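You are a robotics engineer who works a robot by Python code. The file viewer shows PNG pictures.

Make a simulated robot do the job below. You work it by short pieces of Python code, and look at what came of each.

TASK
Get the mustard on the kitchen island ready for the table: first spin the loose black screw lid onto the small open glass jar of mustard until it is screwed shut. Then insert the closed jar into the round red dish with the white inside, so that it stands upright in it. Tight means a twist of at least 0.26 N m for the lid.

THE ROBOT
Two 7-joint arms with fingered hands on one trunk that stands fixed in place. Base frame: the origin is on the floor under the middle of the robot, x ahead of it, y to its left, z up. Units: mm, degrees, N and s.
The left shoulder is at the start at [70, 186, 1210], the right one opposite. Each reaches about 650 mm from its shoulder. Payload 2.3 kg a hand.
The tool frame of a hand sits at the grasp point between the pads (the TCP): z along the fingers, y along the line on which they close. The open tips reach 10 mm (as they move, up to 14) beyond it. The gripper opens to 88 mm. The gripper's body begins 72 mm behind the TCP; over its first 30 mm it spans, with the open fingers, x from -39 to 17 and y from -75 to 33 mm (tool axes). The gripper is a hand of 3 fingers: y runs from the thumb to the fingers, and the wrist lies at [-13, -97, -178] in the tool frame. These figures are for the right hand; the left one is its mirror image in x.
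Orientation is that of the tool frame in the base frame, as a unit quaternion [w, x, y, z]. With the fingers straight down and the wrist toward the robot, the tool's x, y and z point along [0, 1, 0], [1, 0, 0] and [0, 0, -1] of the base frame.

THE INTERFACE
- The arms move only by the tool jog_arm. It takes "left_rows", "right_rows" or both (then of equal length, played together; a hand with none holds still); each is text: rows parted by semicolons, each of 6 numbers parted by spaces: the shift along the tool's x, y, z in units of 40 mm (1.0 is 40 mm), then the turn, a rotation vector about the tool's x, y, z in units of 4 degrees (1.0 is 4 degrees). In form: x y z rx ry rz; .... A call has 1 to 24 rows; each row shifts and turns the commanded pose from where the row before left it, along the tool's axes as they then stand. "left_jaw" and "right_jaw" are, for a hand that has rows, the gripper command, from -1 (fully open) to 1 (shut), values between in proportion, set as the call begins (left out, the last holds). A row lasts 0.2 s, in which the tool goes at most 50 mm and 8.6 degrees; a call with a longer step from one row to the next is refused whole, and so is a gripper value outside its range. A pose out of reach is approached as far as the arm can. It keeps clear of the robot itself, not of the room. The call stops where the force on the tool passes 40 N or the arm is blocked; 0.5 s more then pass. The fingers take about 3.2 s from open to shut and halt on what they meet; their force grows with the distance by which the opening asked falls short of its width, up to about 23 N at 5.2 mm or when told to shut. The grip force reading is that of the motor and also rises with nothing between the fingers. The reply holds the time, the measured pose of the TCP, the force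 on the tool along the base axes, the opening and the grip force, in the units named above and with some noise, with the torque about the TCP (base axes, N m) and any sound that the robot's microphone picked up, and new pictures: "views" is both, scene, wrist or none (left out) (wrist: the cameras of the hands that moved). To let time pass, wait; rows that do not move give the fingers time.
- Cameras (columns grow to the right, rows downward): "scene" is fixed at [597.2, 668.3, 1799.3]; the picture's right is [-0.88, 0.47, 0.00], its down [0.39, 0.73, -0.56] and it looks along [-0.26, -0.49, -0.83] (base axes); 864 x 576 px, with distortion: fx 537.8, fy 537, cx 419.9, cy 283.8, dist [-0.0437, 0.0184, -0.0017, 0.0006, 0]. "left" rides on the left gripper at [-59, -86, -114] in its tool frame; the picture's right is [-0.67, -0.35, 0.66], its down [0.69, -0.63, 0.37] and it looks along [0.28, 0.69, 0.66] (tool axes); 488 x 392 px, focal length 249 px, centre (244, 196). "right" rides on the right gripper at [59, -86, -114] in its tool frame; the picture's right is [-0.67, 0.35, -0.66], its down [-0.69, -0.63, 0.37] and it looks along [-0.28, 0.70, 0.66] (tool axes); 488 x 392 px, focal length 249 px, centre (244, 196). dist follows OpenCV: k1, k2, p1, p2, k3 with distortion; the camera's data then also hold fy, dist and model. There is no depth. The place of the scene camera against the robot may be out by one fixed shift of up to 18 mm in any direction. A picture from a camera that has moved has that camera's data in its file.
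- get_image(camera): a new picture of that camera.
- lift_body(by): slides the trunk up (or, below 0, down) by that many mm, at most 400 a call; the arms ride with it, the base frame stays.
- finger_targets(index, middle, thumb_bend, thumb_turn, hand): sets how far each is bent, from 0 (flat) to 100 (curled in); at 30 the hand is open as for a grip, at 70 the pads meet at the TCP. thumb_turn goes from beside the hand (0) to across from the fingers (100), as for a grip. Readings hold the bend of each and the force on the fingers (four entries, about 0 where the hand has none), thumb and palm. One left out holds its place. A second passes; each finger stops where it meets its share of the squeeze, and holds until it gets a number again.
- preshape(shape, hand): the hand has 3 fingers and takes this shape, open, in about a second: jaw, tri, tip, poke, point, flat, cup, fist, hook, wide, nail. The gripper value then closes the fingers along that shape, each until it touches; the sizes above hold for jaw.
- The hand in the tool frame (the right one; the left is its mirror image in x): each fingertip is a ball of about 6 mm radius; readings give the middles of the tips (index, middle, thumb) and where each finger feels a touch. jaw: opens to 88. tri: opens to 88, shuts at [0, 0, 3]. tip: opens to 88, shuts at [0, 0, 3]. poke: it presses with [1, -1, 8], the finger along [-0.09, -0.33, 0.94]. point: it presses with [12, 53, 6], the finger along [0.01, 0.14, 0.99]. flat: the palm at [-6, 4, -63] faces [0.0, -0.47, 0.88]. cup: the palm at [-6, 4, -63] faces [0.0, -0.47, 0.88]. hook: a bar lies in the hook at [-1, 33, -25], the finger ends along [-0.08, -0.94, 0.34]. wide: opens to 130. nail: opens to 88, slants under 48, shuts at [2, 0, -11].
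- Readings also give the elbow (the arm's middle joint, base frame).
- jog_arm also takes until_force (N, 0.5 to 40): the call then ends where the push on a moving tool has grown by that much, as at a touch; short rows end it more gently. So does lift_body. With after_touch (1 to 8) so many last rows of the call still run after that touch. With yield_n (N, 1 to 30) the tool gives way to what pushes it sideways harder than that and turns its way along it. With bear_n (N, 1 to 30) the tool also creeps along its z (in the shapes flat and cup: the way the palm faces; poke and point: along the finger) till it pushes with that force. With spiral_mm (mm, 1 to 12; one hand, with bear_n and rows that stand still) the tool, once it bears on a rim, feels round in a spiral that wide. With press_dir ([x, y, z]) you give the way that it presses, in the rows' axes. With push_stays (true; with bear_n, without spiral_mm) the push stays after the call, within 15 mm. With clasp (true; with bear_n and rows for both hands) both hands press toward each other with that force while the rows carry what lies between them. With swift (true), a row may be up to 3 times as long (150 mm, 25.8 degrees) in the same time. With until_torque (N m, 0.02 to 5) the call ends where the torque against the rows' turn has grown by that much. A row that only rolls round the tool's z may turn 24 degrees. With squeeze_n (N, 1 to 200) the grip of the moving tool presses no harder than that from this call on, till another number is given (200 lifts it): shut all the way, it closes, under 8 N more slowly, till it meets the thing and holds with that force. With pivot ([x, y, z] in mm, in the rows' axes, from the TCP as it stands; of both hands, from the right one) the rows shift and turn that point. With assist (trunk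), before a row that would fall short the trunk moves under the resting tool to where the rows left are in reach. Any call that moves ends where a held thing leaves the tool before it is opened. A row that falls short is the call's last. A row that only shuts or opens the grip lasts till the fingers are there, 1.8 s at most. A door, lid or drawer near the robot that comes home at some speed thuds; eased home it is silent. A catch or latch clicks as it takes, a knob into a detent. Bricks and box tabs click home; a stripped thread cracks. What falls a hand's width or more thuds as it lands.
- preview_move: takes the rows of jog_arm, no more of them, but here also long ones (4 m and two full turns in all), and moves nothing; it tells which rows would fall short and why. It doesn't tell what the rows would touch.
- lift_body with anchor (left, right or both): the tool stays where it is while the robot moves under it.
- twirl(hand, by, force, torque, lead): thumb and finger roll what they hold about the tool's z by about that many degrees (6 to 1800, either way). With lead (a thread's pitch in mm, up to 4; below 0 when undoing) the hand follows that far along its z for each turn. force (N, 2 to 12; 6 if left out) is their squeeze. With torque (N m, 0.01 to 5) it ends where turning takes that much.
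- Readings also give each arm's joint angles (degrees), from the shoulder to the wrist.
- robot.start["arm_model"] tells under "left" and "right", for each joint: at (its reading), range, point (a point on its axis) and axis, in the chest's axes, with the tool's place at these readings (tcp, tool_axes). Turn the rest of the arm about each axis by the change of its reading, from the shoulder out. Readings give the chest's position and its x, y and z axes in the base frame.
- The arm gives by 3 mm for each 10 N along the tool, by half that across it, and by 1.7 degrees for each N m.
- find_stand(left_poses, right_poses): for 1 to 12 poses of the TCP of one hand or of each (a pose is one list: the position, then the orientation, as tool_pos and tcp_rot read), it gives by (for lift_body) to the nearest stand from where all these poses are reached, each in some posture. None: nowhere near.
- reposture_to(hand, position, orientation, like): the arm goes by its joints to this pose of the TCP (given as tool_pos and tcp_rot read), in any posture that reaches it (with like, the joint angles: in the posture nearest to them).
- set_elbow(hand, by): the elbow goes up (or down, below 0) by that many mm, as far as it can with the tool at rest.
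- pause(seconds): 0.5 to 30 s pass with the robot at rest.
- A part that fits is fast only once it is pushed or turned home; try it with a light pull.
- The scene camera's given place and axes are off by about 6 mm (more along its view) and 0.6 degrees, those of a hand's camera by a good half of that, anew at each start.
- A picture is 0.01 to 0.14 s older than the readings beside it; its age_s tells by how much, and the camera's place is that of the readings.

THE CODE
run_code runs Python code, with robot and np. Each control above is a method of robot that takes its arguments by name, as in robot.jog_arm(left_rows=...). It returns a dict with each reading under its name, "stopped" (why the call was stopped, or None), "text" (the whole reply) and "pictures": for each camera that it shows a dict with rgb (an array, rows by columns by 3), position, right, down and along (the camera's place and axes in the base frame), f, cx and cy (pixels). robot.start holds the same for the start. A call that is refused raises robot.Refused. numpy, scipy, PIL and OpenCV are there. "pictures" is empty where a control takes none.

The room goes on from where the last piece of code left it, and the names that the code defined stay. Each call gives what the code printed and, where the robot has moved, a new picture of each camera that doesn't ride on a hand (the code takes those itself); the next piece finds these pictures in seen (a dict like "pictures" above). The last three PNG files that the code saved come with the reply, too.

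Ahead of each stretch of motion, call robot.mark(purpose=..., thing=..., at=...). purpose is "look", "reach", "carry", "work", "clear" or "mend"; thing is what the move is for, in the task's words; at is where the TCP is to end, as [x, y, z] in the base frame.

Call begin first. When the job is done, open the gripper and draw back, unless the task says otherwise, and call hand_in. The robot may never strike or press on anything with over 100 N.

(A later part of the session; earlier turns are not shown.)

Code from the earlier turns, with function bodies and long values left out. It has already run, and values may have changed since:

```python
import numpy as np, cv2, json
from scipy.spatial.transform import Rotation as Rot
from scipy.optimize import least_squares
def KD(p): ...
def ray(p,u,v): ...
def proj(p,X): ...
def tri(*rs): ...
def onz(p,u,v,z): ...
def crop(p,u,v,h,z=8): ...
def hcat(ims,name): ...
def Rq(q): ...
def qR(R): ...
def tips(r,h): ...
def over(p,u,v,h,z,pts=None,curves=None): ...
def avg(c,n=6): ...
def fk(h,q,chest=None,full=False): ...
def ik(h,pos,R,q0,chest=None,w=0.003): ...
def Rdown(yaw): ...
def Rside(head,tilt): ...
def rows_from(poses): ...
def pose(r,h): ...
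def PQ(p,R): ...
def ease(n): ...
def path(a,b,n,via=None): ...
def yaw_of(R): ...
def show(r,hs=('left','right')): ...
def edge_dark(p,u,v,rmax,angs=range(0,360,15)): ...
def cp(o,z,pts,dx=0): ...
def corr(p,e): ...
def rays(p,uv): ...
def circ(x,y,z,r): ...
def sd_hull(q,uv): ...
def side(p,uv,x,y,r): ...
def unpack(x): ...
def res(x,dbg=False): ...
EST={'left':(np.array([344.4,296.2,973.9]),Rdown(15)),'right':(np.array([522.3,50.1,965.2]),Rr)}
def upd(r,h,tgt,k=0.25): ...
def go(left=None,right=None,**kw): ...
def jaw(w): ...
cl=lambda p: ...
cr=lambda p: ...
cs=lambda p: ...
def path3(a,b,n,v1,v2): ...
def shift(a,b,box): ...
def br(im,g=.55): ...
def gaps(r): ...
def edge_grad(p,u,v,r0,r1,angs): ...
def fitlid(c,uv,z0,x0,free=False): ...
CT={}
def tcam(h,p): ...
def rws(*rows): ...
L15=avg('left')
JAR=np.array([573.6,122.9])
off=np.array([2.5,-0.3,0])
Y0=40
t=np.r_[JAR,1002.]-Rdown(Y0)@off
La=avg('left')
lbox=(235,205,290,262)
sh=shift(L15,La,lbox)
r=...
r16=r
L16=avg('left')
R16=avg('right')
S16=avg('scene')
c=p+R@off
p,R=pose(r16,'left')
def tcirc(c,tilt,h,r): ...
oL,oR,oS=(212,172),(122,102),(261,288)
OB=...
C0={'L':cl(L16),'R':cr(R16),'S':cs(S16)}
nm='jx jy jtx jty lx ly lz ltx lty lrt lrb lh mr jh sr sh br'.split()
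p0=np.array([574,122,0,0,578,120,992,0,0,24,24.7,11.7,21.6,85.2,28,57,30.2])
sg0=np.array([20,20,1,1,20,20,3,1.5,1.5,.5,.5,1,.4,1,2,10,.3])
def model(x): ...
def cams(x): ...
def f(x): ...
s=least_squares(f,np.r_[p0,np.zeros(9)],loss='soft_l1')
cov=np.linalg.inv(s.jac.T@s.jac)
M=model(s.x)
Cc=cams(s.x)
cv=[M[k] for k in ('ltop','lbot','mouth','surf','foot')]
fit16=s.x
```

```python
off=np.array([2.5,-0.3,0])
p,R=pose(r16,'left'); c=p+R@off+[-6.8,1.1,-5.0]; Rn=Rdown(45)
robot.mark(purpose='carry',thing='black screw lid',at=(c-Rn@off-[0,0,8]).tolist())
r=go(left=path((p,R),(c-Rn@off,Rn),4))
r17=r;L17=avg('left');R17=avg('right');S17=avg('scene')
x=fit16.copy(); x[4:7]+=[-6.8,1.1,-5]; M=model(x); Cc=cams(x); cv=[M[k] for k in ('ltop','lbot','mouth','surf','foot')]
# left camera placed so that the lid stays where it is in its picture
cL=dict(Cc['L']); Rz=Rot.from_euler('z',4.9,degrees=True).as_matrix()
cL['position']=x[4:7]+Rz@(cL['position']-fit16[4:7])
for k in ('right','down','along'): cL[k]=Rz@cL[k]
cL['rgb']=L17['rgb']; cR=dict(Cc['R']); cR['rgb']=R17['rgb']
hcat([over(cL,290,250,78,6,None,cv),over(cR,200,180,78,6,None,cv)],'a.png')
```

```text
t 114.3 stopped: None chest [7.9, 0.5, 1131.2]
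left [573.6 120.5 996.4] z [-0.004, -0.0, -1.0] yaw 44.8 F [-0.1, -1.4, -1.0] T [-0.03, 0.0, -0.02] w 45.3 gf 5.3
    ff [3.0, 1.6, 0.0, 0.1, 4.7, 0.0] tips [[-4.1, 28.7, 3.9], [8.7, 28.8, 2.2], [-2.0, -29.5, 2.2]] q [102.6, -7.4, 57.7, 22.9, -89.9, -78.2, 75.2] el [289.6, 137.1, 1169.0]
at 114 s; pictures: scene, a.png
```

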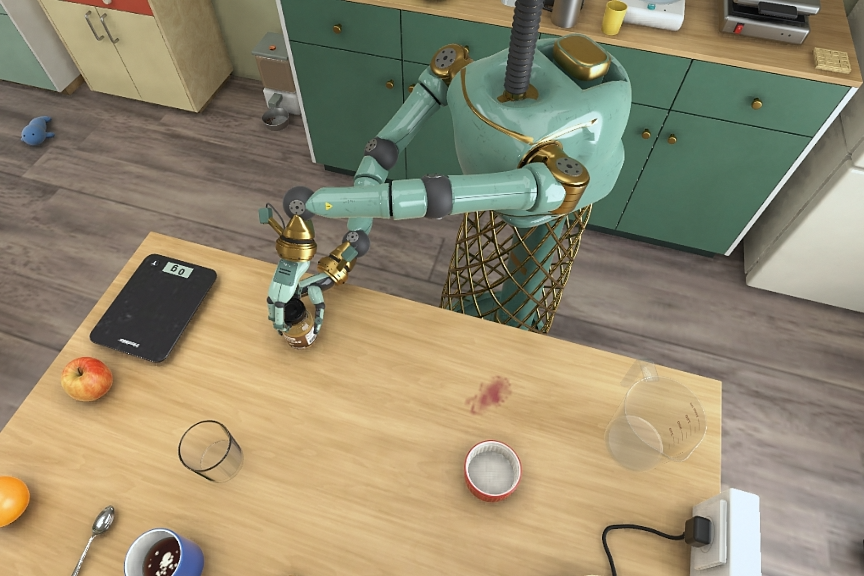

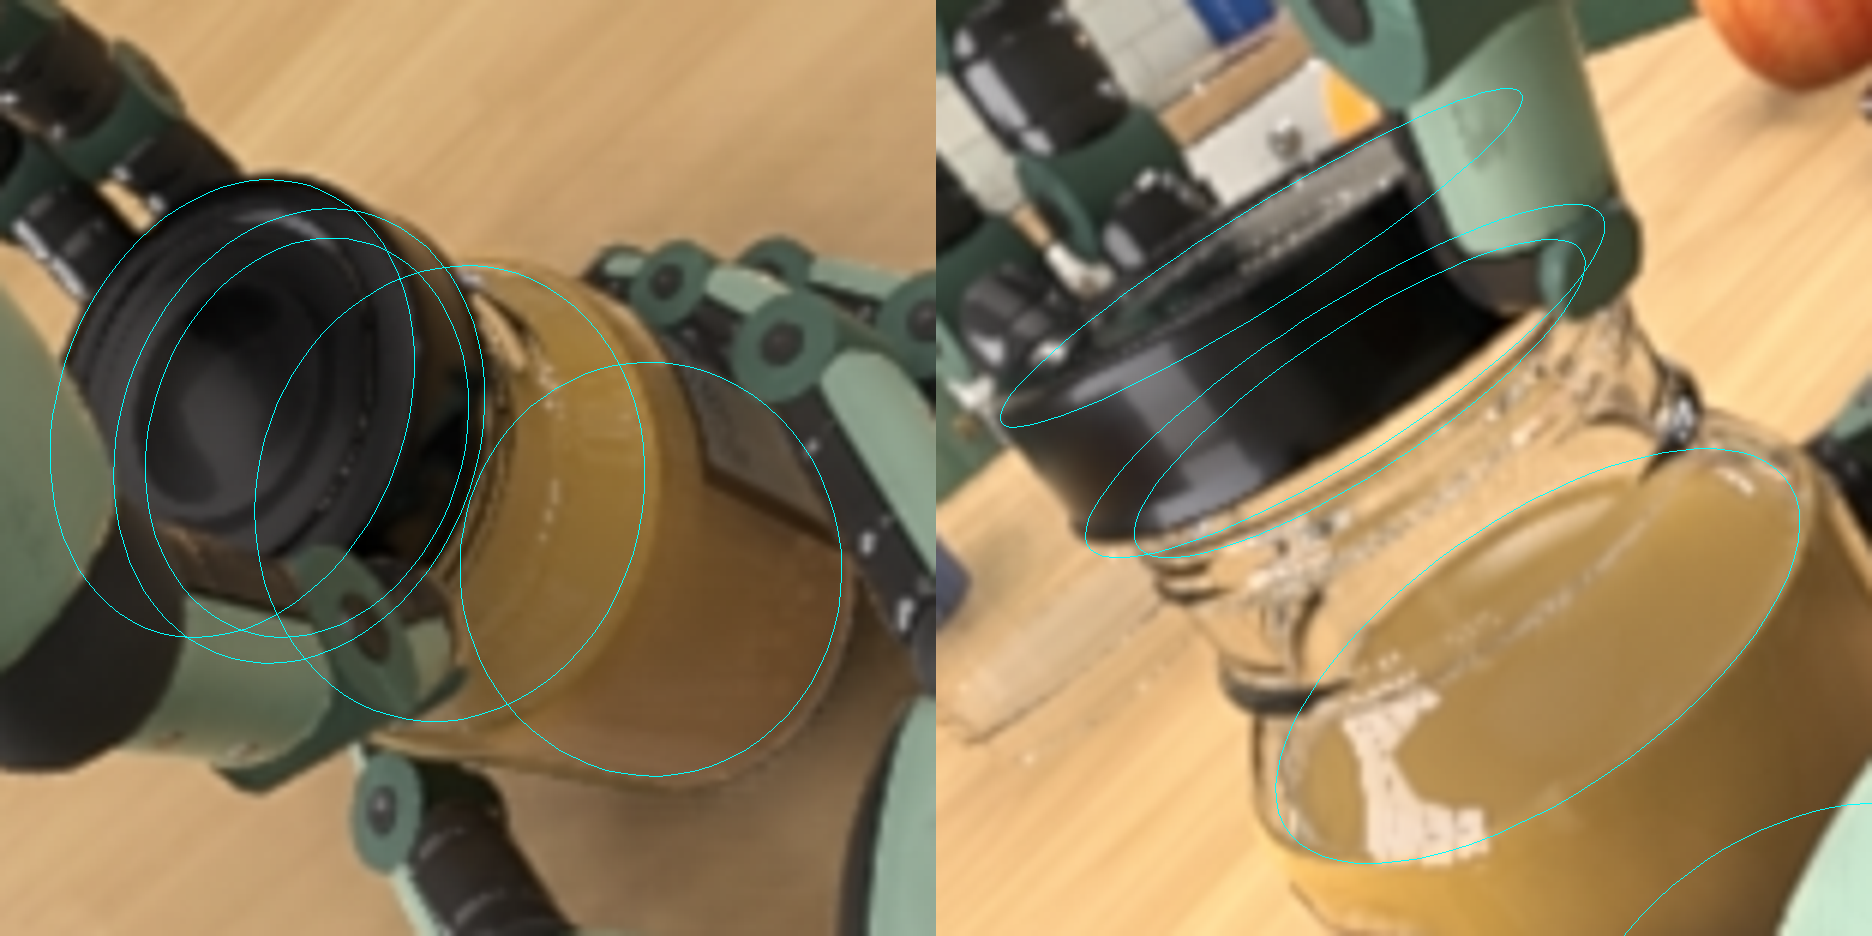

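```python
print(shift(L16,L17,(235,205,280,255)), L17['position'])
br(crop(L17,290,250,78,8),.7).save('a.png')
br(crop(R17,200,180,78,8),.9).save('b.png')
crop(S17,295,322,34,16).save('c.png')
```

```text
(0.976, array([ 0.68, -0.69], dtype=float32)) [ 555.2   17.4 1110.9]
at 114 s; pictures: a.png, b.png, c.png
```

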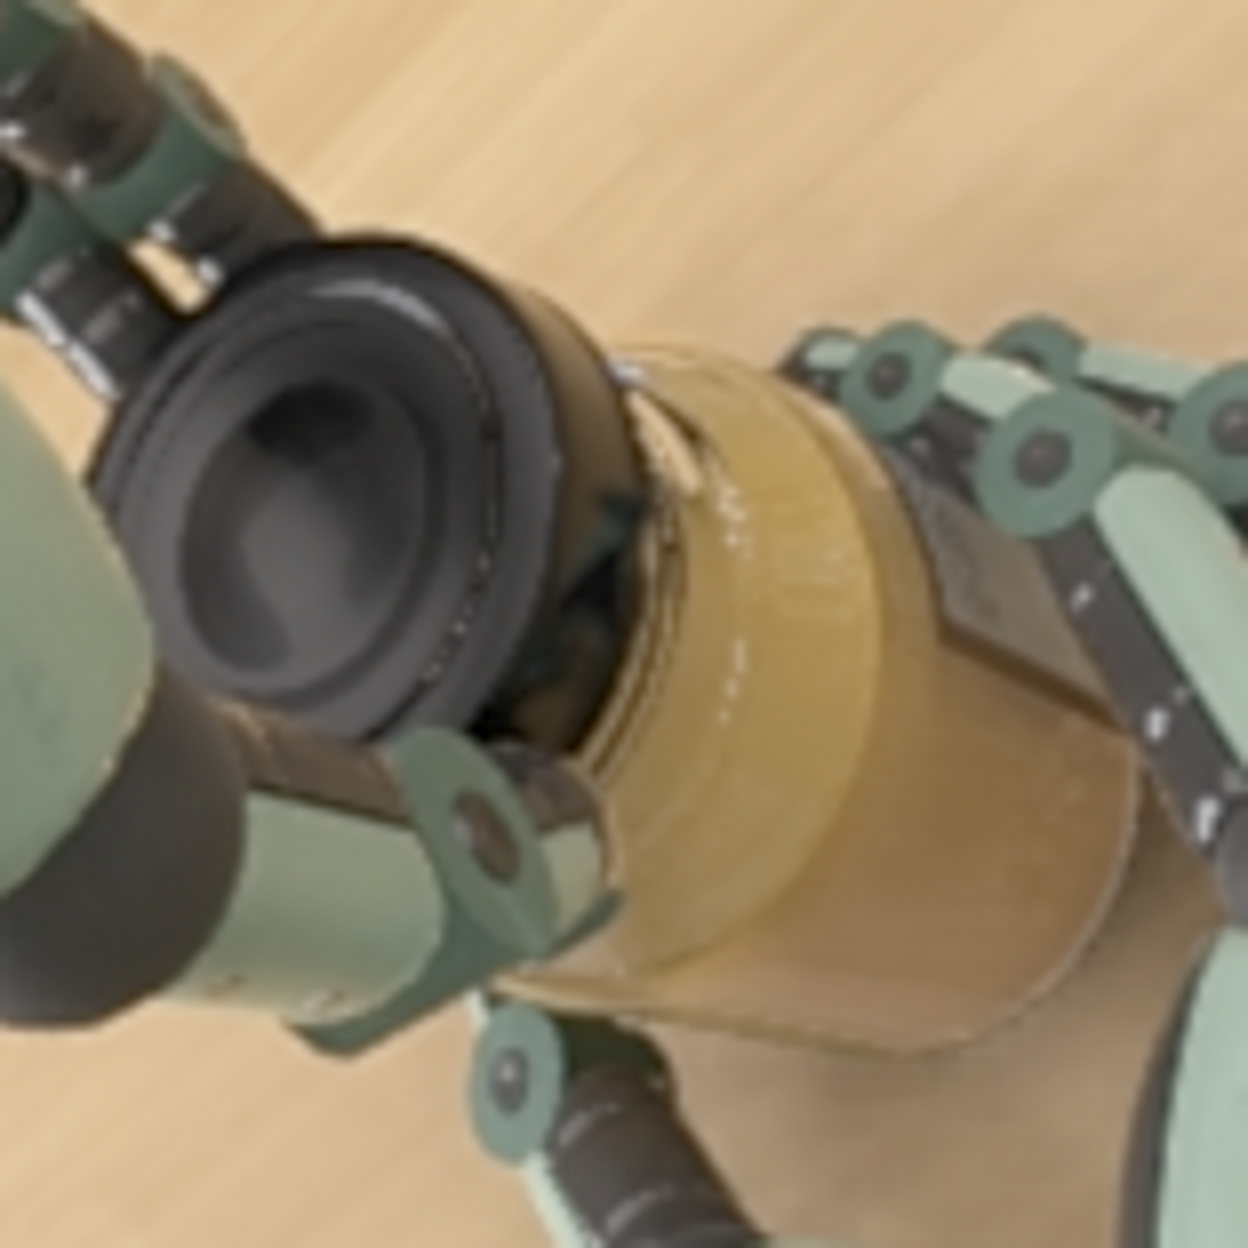

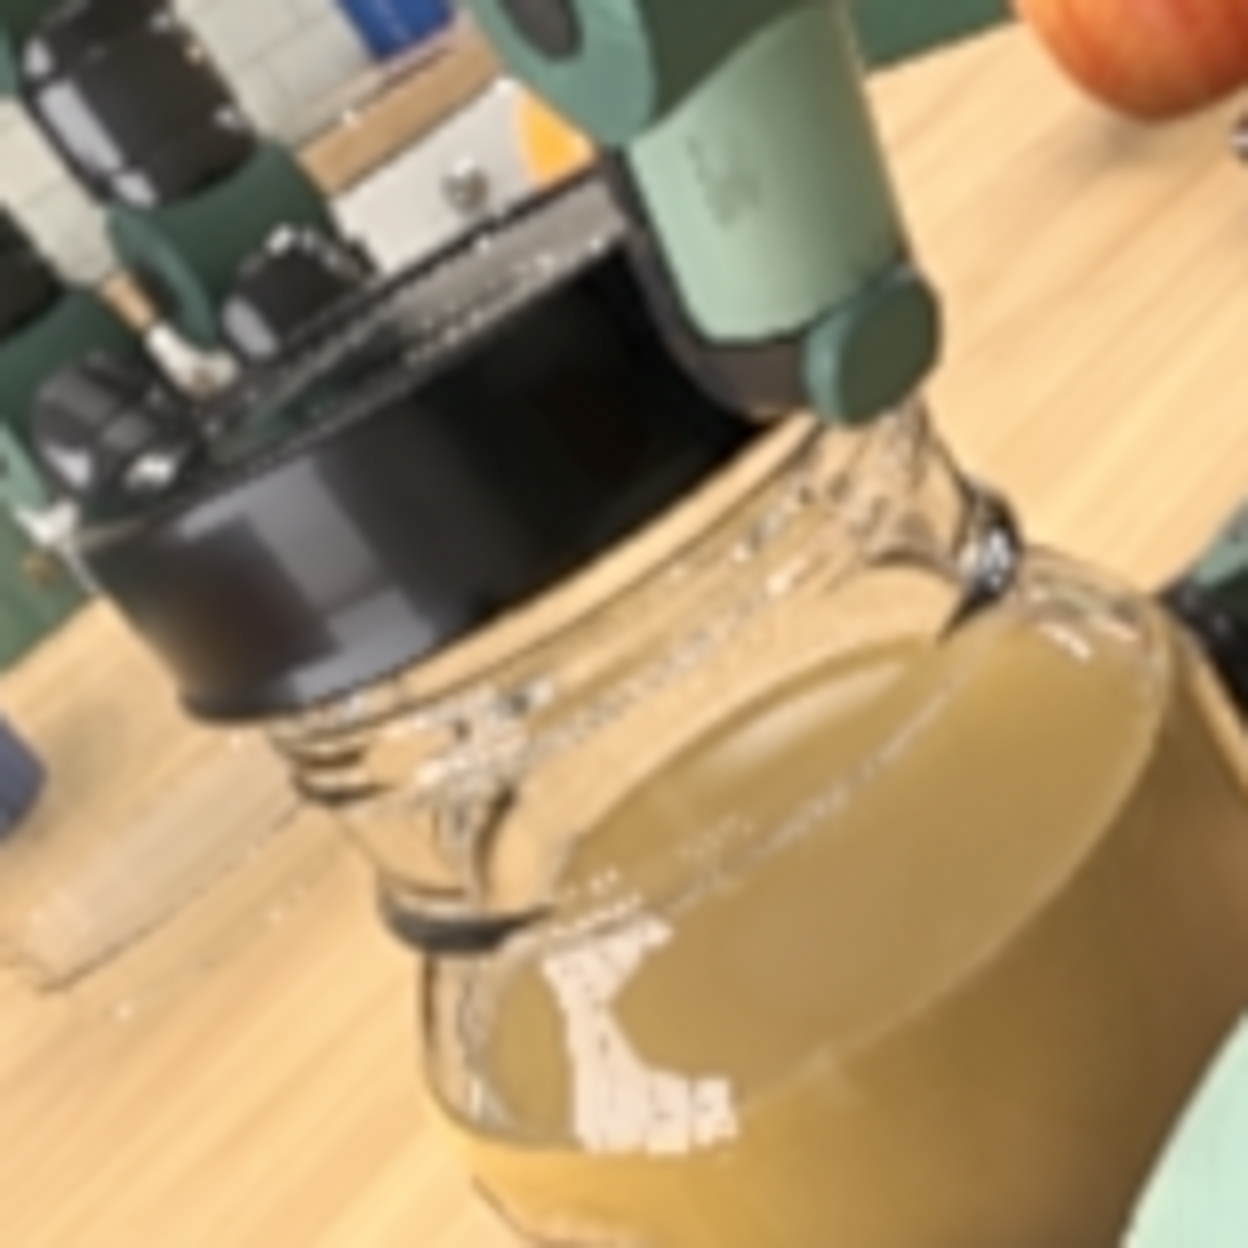

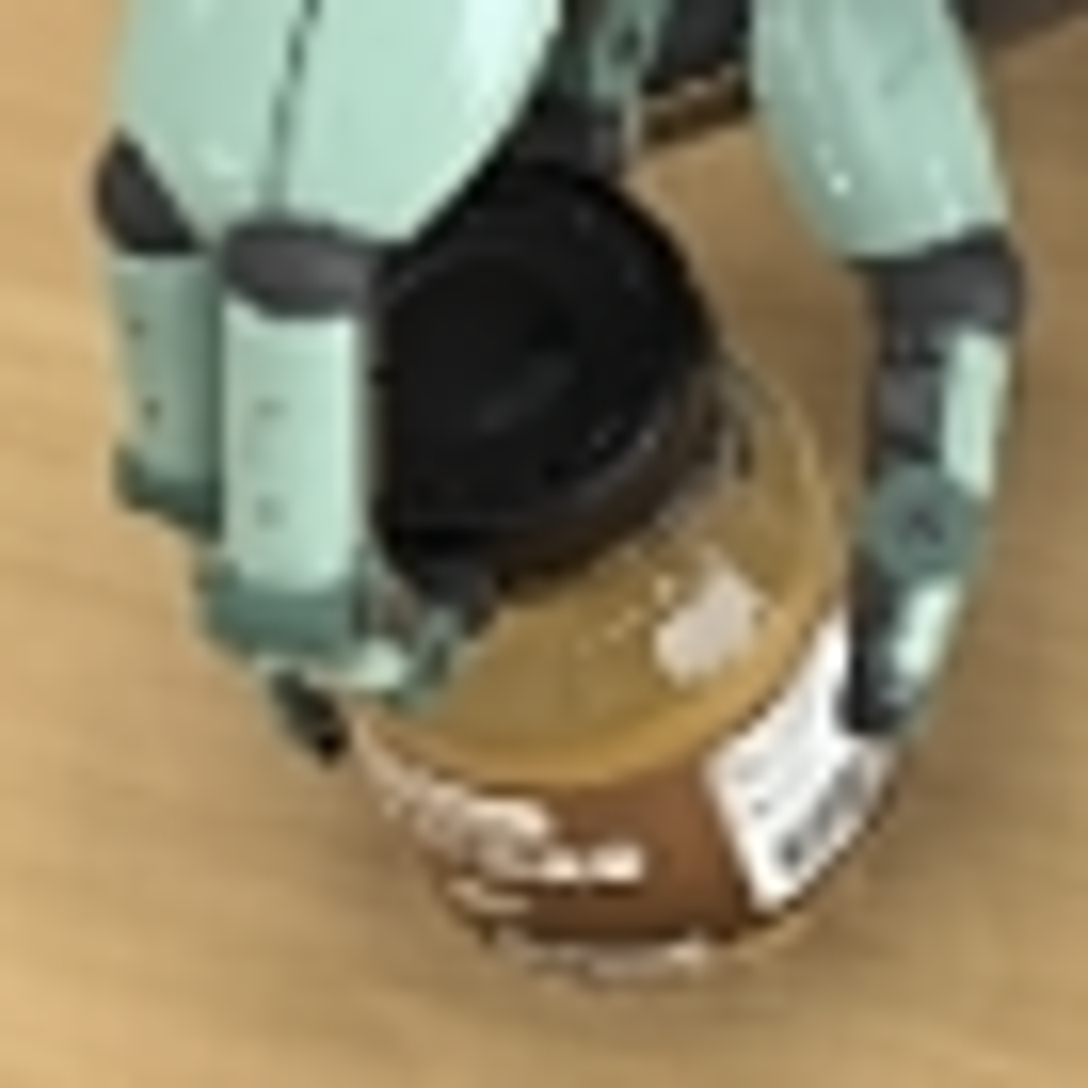

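```python
keep=[o for o in OB if (o[0] in 'RS' and o[1] in ('mouth','surf','body'))]
OB=keep+[('L','ltop',cp(oL,8,[(88,485),(125,395),(205,308),(295,250),(375,233),(450,255),(505,305),(545,385),(560,470),(545,580),(505,675)])),
('L','lbot',cp(oL,8,[(540,297),(595,350),(635,430),(652,500),(642,600),(615,690),(580,750)])),
('L','surf',cp(oL,8,[(780,410),(850,500),(880,610),(868,720),(825,830),(750,915),(660,965)])),
('L','body',cp(oL,8,[(680,1025),(800,1043),(890,1053),(810,392),(870,440)])),
('L','foot',cp(oL,8,[(1140,770),(1125,870),(1070,965),(990,1032)])),
('R','lbot',cp(oR,8,[(182,708),(230,723),(320,705),(430,655),(550,585),(670,502),(775,420)])),
('R','ltop',cp(oR,8,[(72,540),(240,378),(380,282),(480,222),(590,163),(200,505),(310,455),(470,355),(610,250)])),
('S','ltop',cp(oS,16,[(590,175),(660,225),(700,305),(680,410),(610,490),(520,530)])),
('S','lbot',cp(oS,16,[(724,380),(700,460),(630,545),(530,590)]))]
C0={'L':cl(L17),'R':cr(R17),'S':cs(S17)}
p0[4:7]=[571,121,987]
s=least_squares(f,np.r_[p0,np.zeros(9)],loss='soft_l1'); cov=np.linalg.inv(s.jac.T@s.jac)
print({k:(round(float(v),1),round(float(np.sqrt(c_)),1)) for k,v,c_ in zip(nm,s.x,np.diag(cov))}, s.x[len(nm):], np.sqrt(np.mean(s.fun**2)))
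print('lid-jar',s.x[4:6]-s.x[:2]); fit17=s.x
```

```text
{'jx': (571.3, 1.1), 'jy': (120.9, 1.1), 'jtx': (-0.1, 0.5), 'jty': (-0.2, 0.4), 'lx': (571.9, 1.1), 'ly': (121.2, 1.2), 'lz': (988.2, 0.8), 'ltx': (0.9, 0.4), 'lty': (-0.3, 0.5), 'lrt': (23.7, 0.2), 'lrb': (24.5, 0.3), 'lh': (11.5, 0.3), 'mr': (21.7, 0.3), 'jh': (85.0, 0.7), 'sr': (27.4, 0.4), 'sh': (57.6, 1.0), 'br': (30.2, 0.2)} [-1.03 -0.05  1.24  0.72  1.05 -0.09  0.22 -0.96  0.5 ] 0.5385285023438112
lid-jar [0.64 0.37]
at 114 s; pictures: none, as the robot has not moved
```

```python
robot.mark(purpose='carry',thing='black screw lid',at=[573,120,987])
r=robot.jog_arm(left_rows=rws([0.2,-0.7,1],*[[0,0,0]]*7),bear_n=3); show(r); print(r.get('left_mean force'),r.get('left_touch'),r['text'].split('chest axes')[1])
L18=avg('left');R18=avg('right');r18=r
hcat([br(crop(L18,290,250,78,6),.7),crop(R18,200,180,78,6)],'a.png')
```

```text
t 116.2 stopped: None chest [7.5, 0.4, 1131.2]
left [573.  119.1 988.3] z [-0.004, 0.002, -1.0] yaw 44.8 F [0.6, -0.8, 2.9] T [0.01, -0.05, 0.03] w 45.6 gf 5.4
    ff [3.2, 1.6, 0.0, 0.1, 4.5, 0.1] tips [[-4.1, 28.7, 3.9], [8.7, 28.8, 2.2], [-0.9, -28.3, 3.1]] q [102.5, -6.1, 56.9, 26.4, -90.2, -77.1, 77.9] el [293.6, 143.6, 1165.8]
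right [571.3 124.9 933.4] z [0.448, 0.854, -0.264] yaw -27.7 F [1.1, 1.0, 0.3] T [0.02, -0.01, -0.02] w 47.4 gf 23.0
    ff [14.9, 8.0, 0.0, 0.0, 23.1, 0.1] tips [[4.6, 33.5, 2.7], [-8.8, 35.1, 4.2], [0.5, -30.3, 2.3]] q [58.6, -4.9, 101.4, 50.8, -25.5, 30.6, -10.9] el [264.9, -142.2, 1016.0]
[0.44, -0.12, 0.58] [[-4.3, 24.6, 3.6], [8.2, 24.7, 2.9], [0.4, -23.5, 2.5]] : [[1.0, 0.0, -0.006], [0.0, 1.0, -0.0006], [0.006, 0.0006, 1.0]]
at 116 s; pictures: scene, a.png
```

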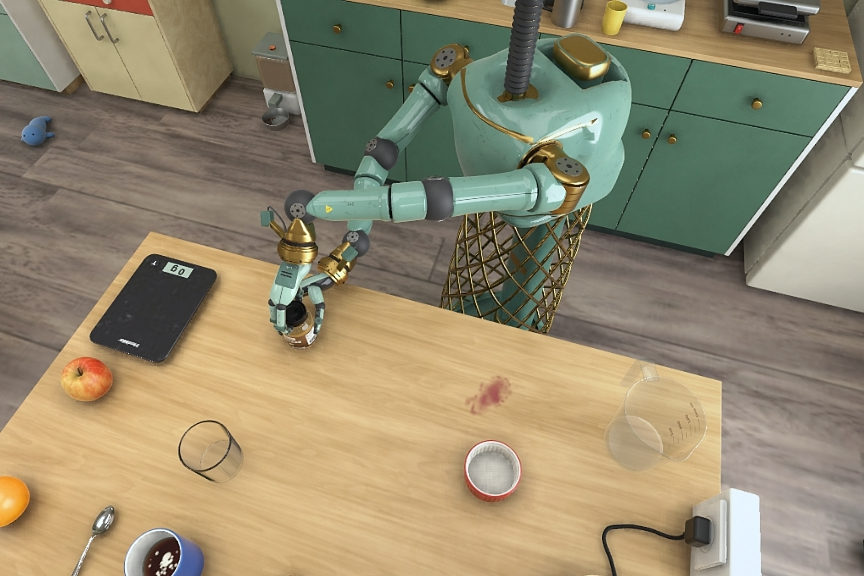

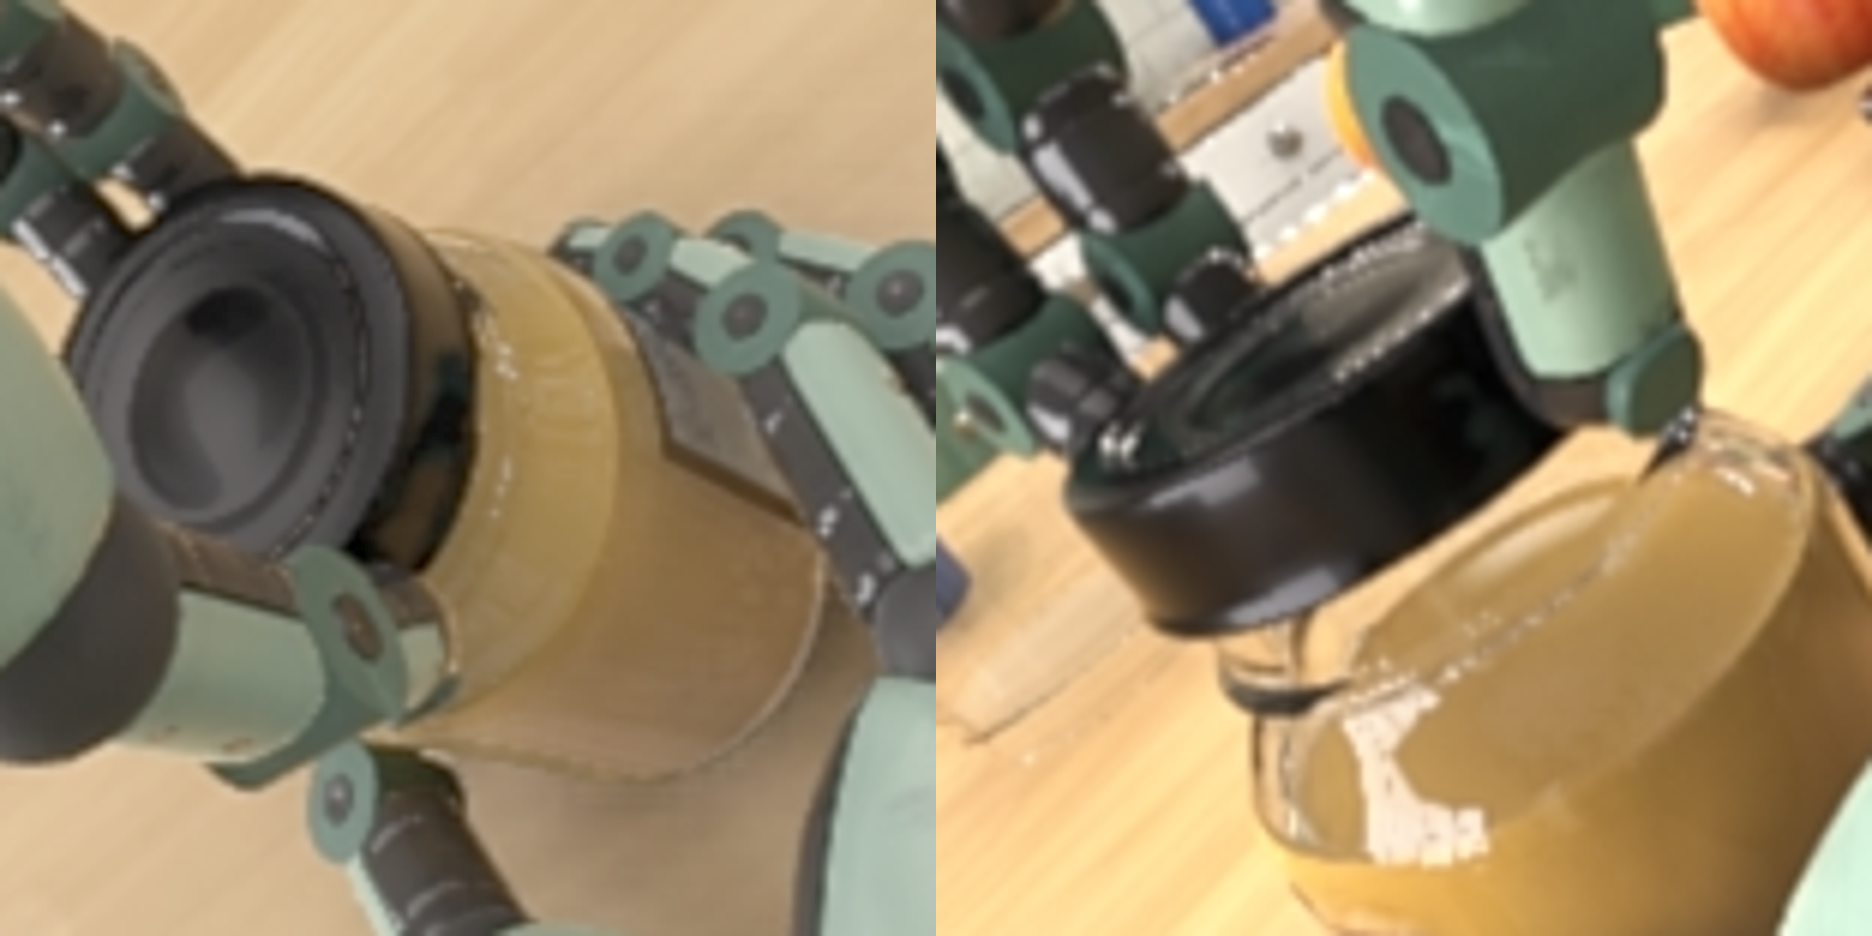

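```python
print([l for l in r['text'].split('\n') if 'allow' in l])
print(robot.preview_move(left_rows=rws(*[[0,0,0,0,0,7.5]]*13))['text'][:300])
def extra(r): print([l for l in r['text'].split('\n') if 'allow' in l or 'touch' in l], r['text'].split('chest axes')[1].split('\n')[1:])
robot.mark(purpose='work',thing='black screw lid',at=[571,122,987])
r=robot.jog_arm(left_rows=rws(*[[0,0,0,0,0,7.5]]*12),bear_n=3,squeeze_n=8,pivot=[1.8,0,0],until_torque=0.18); show(r); extra(r)
L19=avg('left');R19=avg('right');r19=r
hcat([br(crop(L19,290,250,78,6),.7),crop(R19,200,180,78,6)],'a.png')
```

```text
["left joints allow a turn about the tool's z of: [90.0, 0.0]"]
left hand would fall short: row 13 (row 13: the arm is stretched; short by 1.0 mm and 5.0 degrees; no clear posture reaches the last pose from here; it does with the tool turned by [-2.0, -15.0, 0.0] degrees about the base axes; with assist the robot looks for a place from which the rows are in reac
t 119.2 stopped: None chest [6.6, 1.0, 1130.6]
left [570.  121.2 987.7] z [-0.002, -0.001, -1.0] yaw -45.0 F [1.5, -0.9, 2.7] T [-0.02, -0.05, 0.02] w 44.5 gf 8.0
    ff [5.5, 3.6, 0.0, 0.0, 7.0, 0.0] tips [[-6.0, 29.1, 3.3], [8.7, 28.8, 2.2], [0.0, -28.7, 2.2]] q [97.2, 16.7, 81.3, 31.9, -60.5, -60.7, -35.1] el [296.0, 230.6, 1155.7]
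right [570.9 125.2 933.2] z [0.446, 0.855, -0.265] yaw -27.6 F [-2.2, 0.8, 0.2] T [0.01, 0.06, -0.05] w 47.2 gf 23.3
    ff [13.2, 7.1, 0.0, 0.1, 23.3, 0.0] tips [[4.6, 33.5, 2.7], [-8.8, 33.6, 3.7], [0.5, -30.3, 2.3]] q [58.7, -4.8, 101.4, 50.8, -25.3, 30.6, -10.9] el [264.9, -142.2, 1016.0]
['left_touch: [[-4.0, 24.8, 3.0], [8.6, 26.0, 3.0], [0.2, -23.8, 1.9]]', 'right_touch: [[5.1, 29.0, 0.0], [-8.2, 32.2, 3.5], [0.2, -26.6, -0.2]]', "left joints allow a turn about the tool's z of: [0.0, -90.0]"] []
at 119 s; pictures: scene, a.png
```

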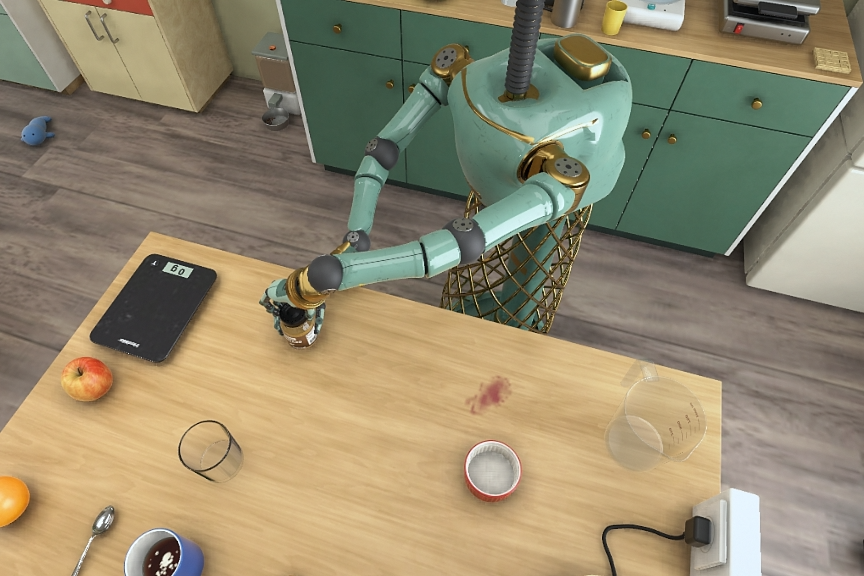

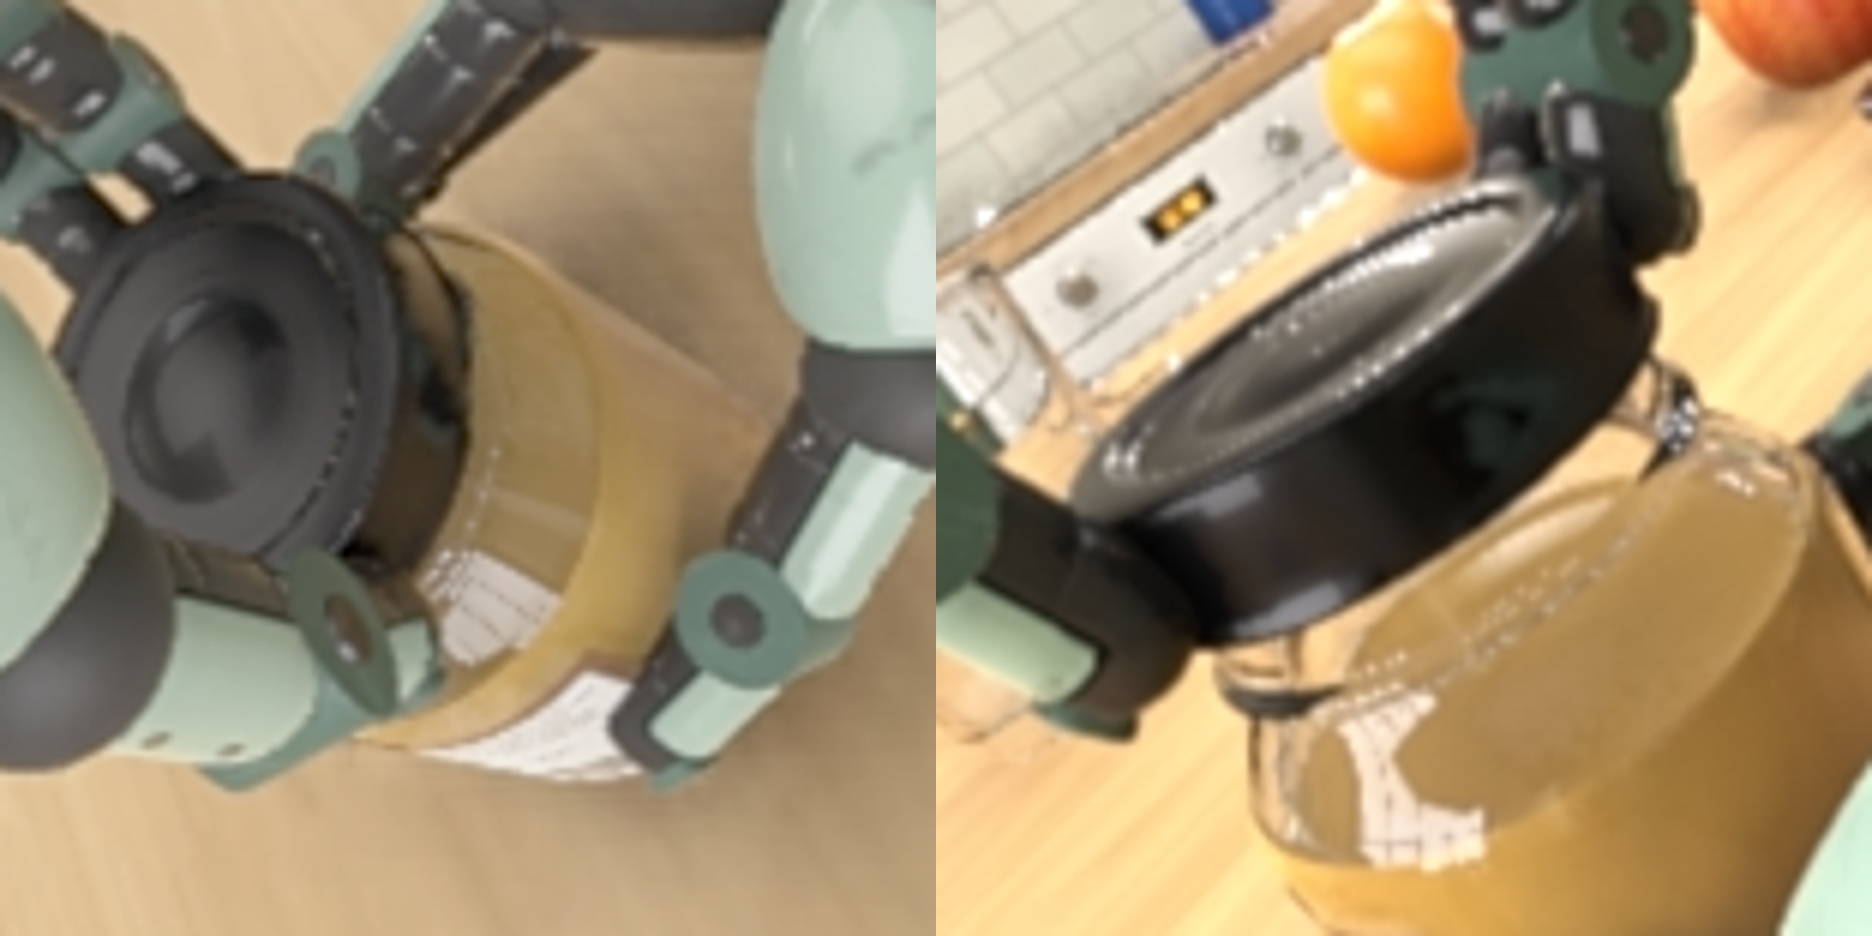

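```python
def regrip(d=(0,0,0),back=90,sq=12):
    r=robot.jog_arm(left_rows=rws([0,0,0],[0,0,0],list(d),*[[0,0,0,0,0,-back*w] for w in (.08,.14,.185,.19,.185,.14,.08)]),left_jaw=jaw(62)); show(r,['left'])
    global Lo,Ro
    Lo=avg('left',3);Ro=avg('right',3)
    return r
def grip(sq):
    r=robot.jog_arm(left_rows=rws([0,0,0],[0,0,0]),left_jaw=1,squeeze_n=sq); show(r,['left']); return r
r=regrip((1.6,0.5,-0.6),88)
hcat([br(crop(Lo,290,250,78,6),.7),crop(Ro,200,180,78,6)],'a.png')
if not r['stopped']:
    r=grip(12); extra(r)
    if np.hypot(*r['left_contact_force'][:2])<4:
        r=robot.jog_arm(left_rows=rws(*[[0,0,0,0,0,8]]*11),bear_n=3,until_torque=0.2); show(r); extra(r)
L20=avg('left');R20=avg('right');r20=r
hcat([br(crop(L20,290,250,78,6),.7),crop(R20,200,180,78,6)],'b.png')
```

```text
t 122.6 stopped: None chest [8.6, 1.9, 1130.0]
left [573.1 121.7 987.4] z [-0.004, -0.0, -1.0] yaw 43.2 F [-0.3, -0.7, 0.7] T [0.04, 0.01, 0.02] w 62.4 gf 0.1
    ff [0.0, 0.0, 0.1, 0.0, 0.0, 0.0] tips [[-5.4, 36.8, 2.4], [9.1, 37.3, 3.9], [-0.9, -37.4, 3.5]] q [106.5, -4.0, 49.0, 34.7, -82.7, -73.2, 80.6] el [292.3, 153.7, 1179.5]
t 124.3 stopped: None chest [8.5, 1.8, 1130.1]
left [573.3 121.9 987.5] z [-0.004, -0.0, -1.0] yaw 42.9 F [0.9, 0.7, 0.1] T [0.0, -0.02, 0.0] w 42.4 gf 11.9
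    ff [7.6, 4.0, 0.0, 0.0, 10.6, 0.0] tips [[-4.8, 28.0, 3.3], [9.8, 26.7, 2.9], [-0.2, -29.1, 3.5]] q [106.5, -3.9, 49.0, 34.8, -82.7, -73.0, 80.5] el [292.3, 153.7, 1179.5]
['left_touch: [[-4.3, 24.8, 3.5], [8.5, 22.7, 2.5], [0.1, -24.9, 2.3]]', 'right_touch: [[4.6, 30.8, 0.9], [-10.5, 31.1, 2.9], [0.1, -26.9, -0.6]]', "left joints allow a turn about the tool's z of: [80.0, 0.0]"] []
t 127.0 stopped: None chest [7.2, 1.8, 1129.2]
left [573.1 121.6 984.2] z [-0.003, -0.003, -1.0] yaw -45.1 F [1.1, 1.0, 2.3] T [-0.01, -0.01, 0.07] w 42.4 gf 12.4
    ff [8.0, 4.3, 0.0, 0.0, 11.2, 0.0] tips [[-4.8, 28.0, 3.3], [9.8, 26.7, 2.9], [0.6, -28.5, 2.8]] q [97.6, 15.1, 77.7, 28.8, -56.0, -60.6, -37.5] el [291.6, 223.4, 1154.4]
right [572.4 125.1 933.9] z [0.451, 0.855, -0.258] yaw -27.9 F [-1.1, 0.3, 0.4] T [-0.01, -0.01, -0.09] w 46.6 gf 23.1
    ff [13.7, 7.9, 0.1, 0.0, 24.2, 0.0] tips [[5.0, 31.9, 2.7], [-9.1, 34.0, 3.9], [0.6, -29.8, 2.3]] q [58.5, -4.7, 101.6, 51.3, -25.9, 30.9, -10.5] el [265.6, -146.1, 1015.6]
['left_touch: [[-4.3, 25.3, 3.0], [8.9, 23.4, 2.9], [1.5, -25.5, 2.0]]', 'right_touch: [[5.7, 30.6, -0.4], [-8.9, 31.0, 3.2], [0.1, -27.2, -0.7]]', "left joints allow a turn about the tool's z of: [0.0, -90.0]"] []
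at 127 s; pictures: scene, a.png, b.png
```

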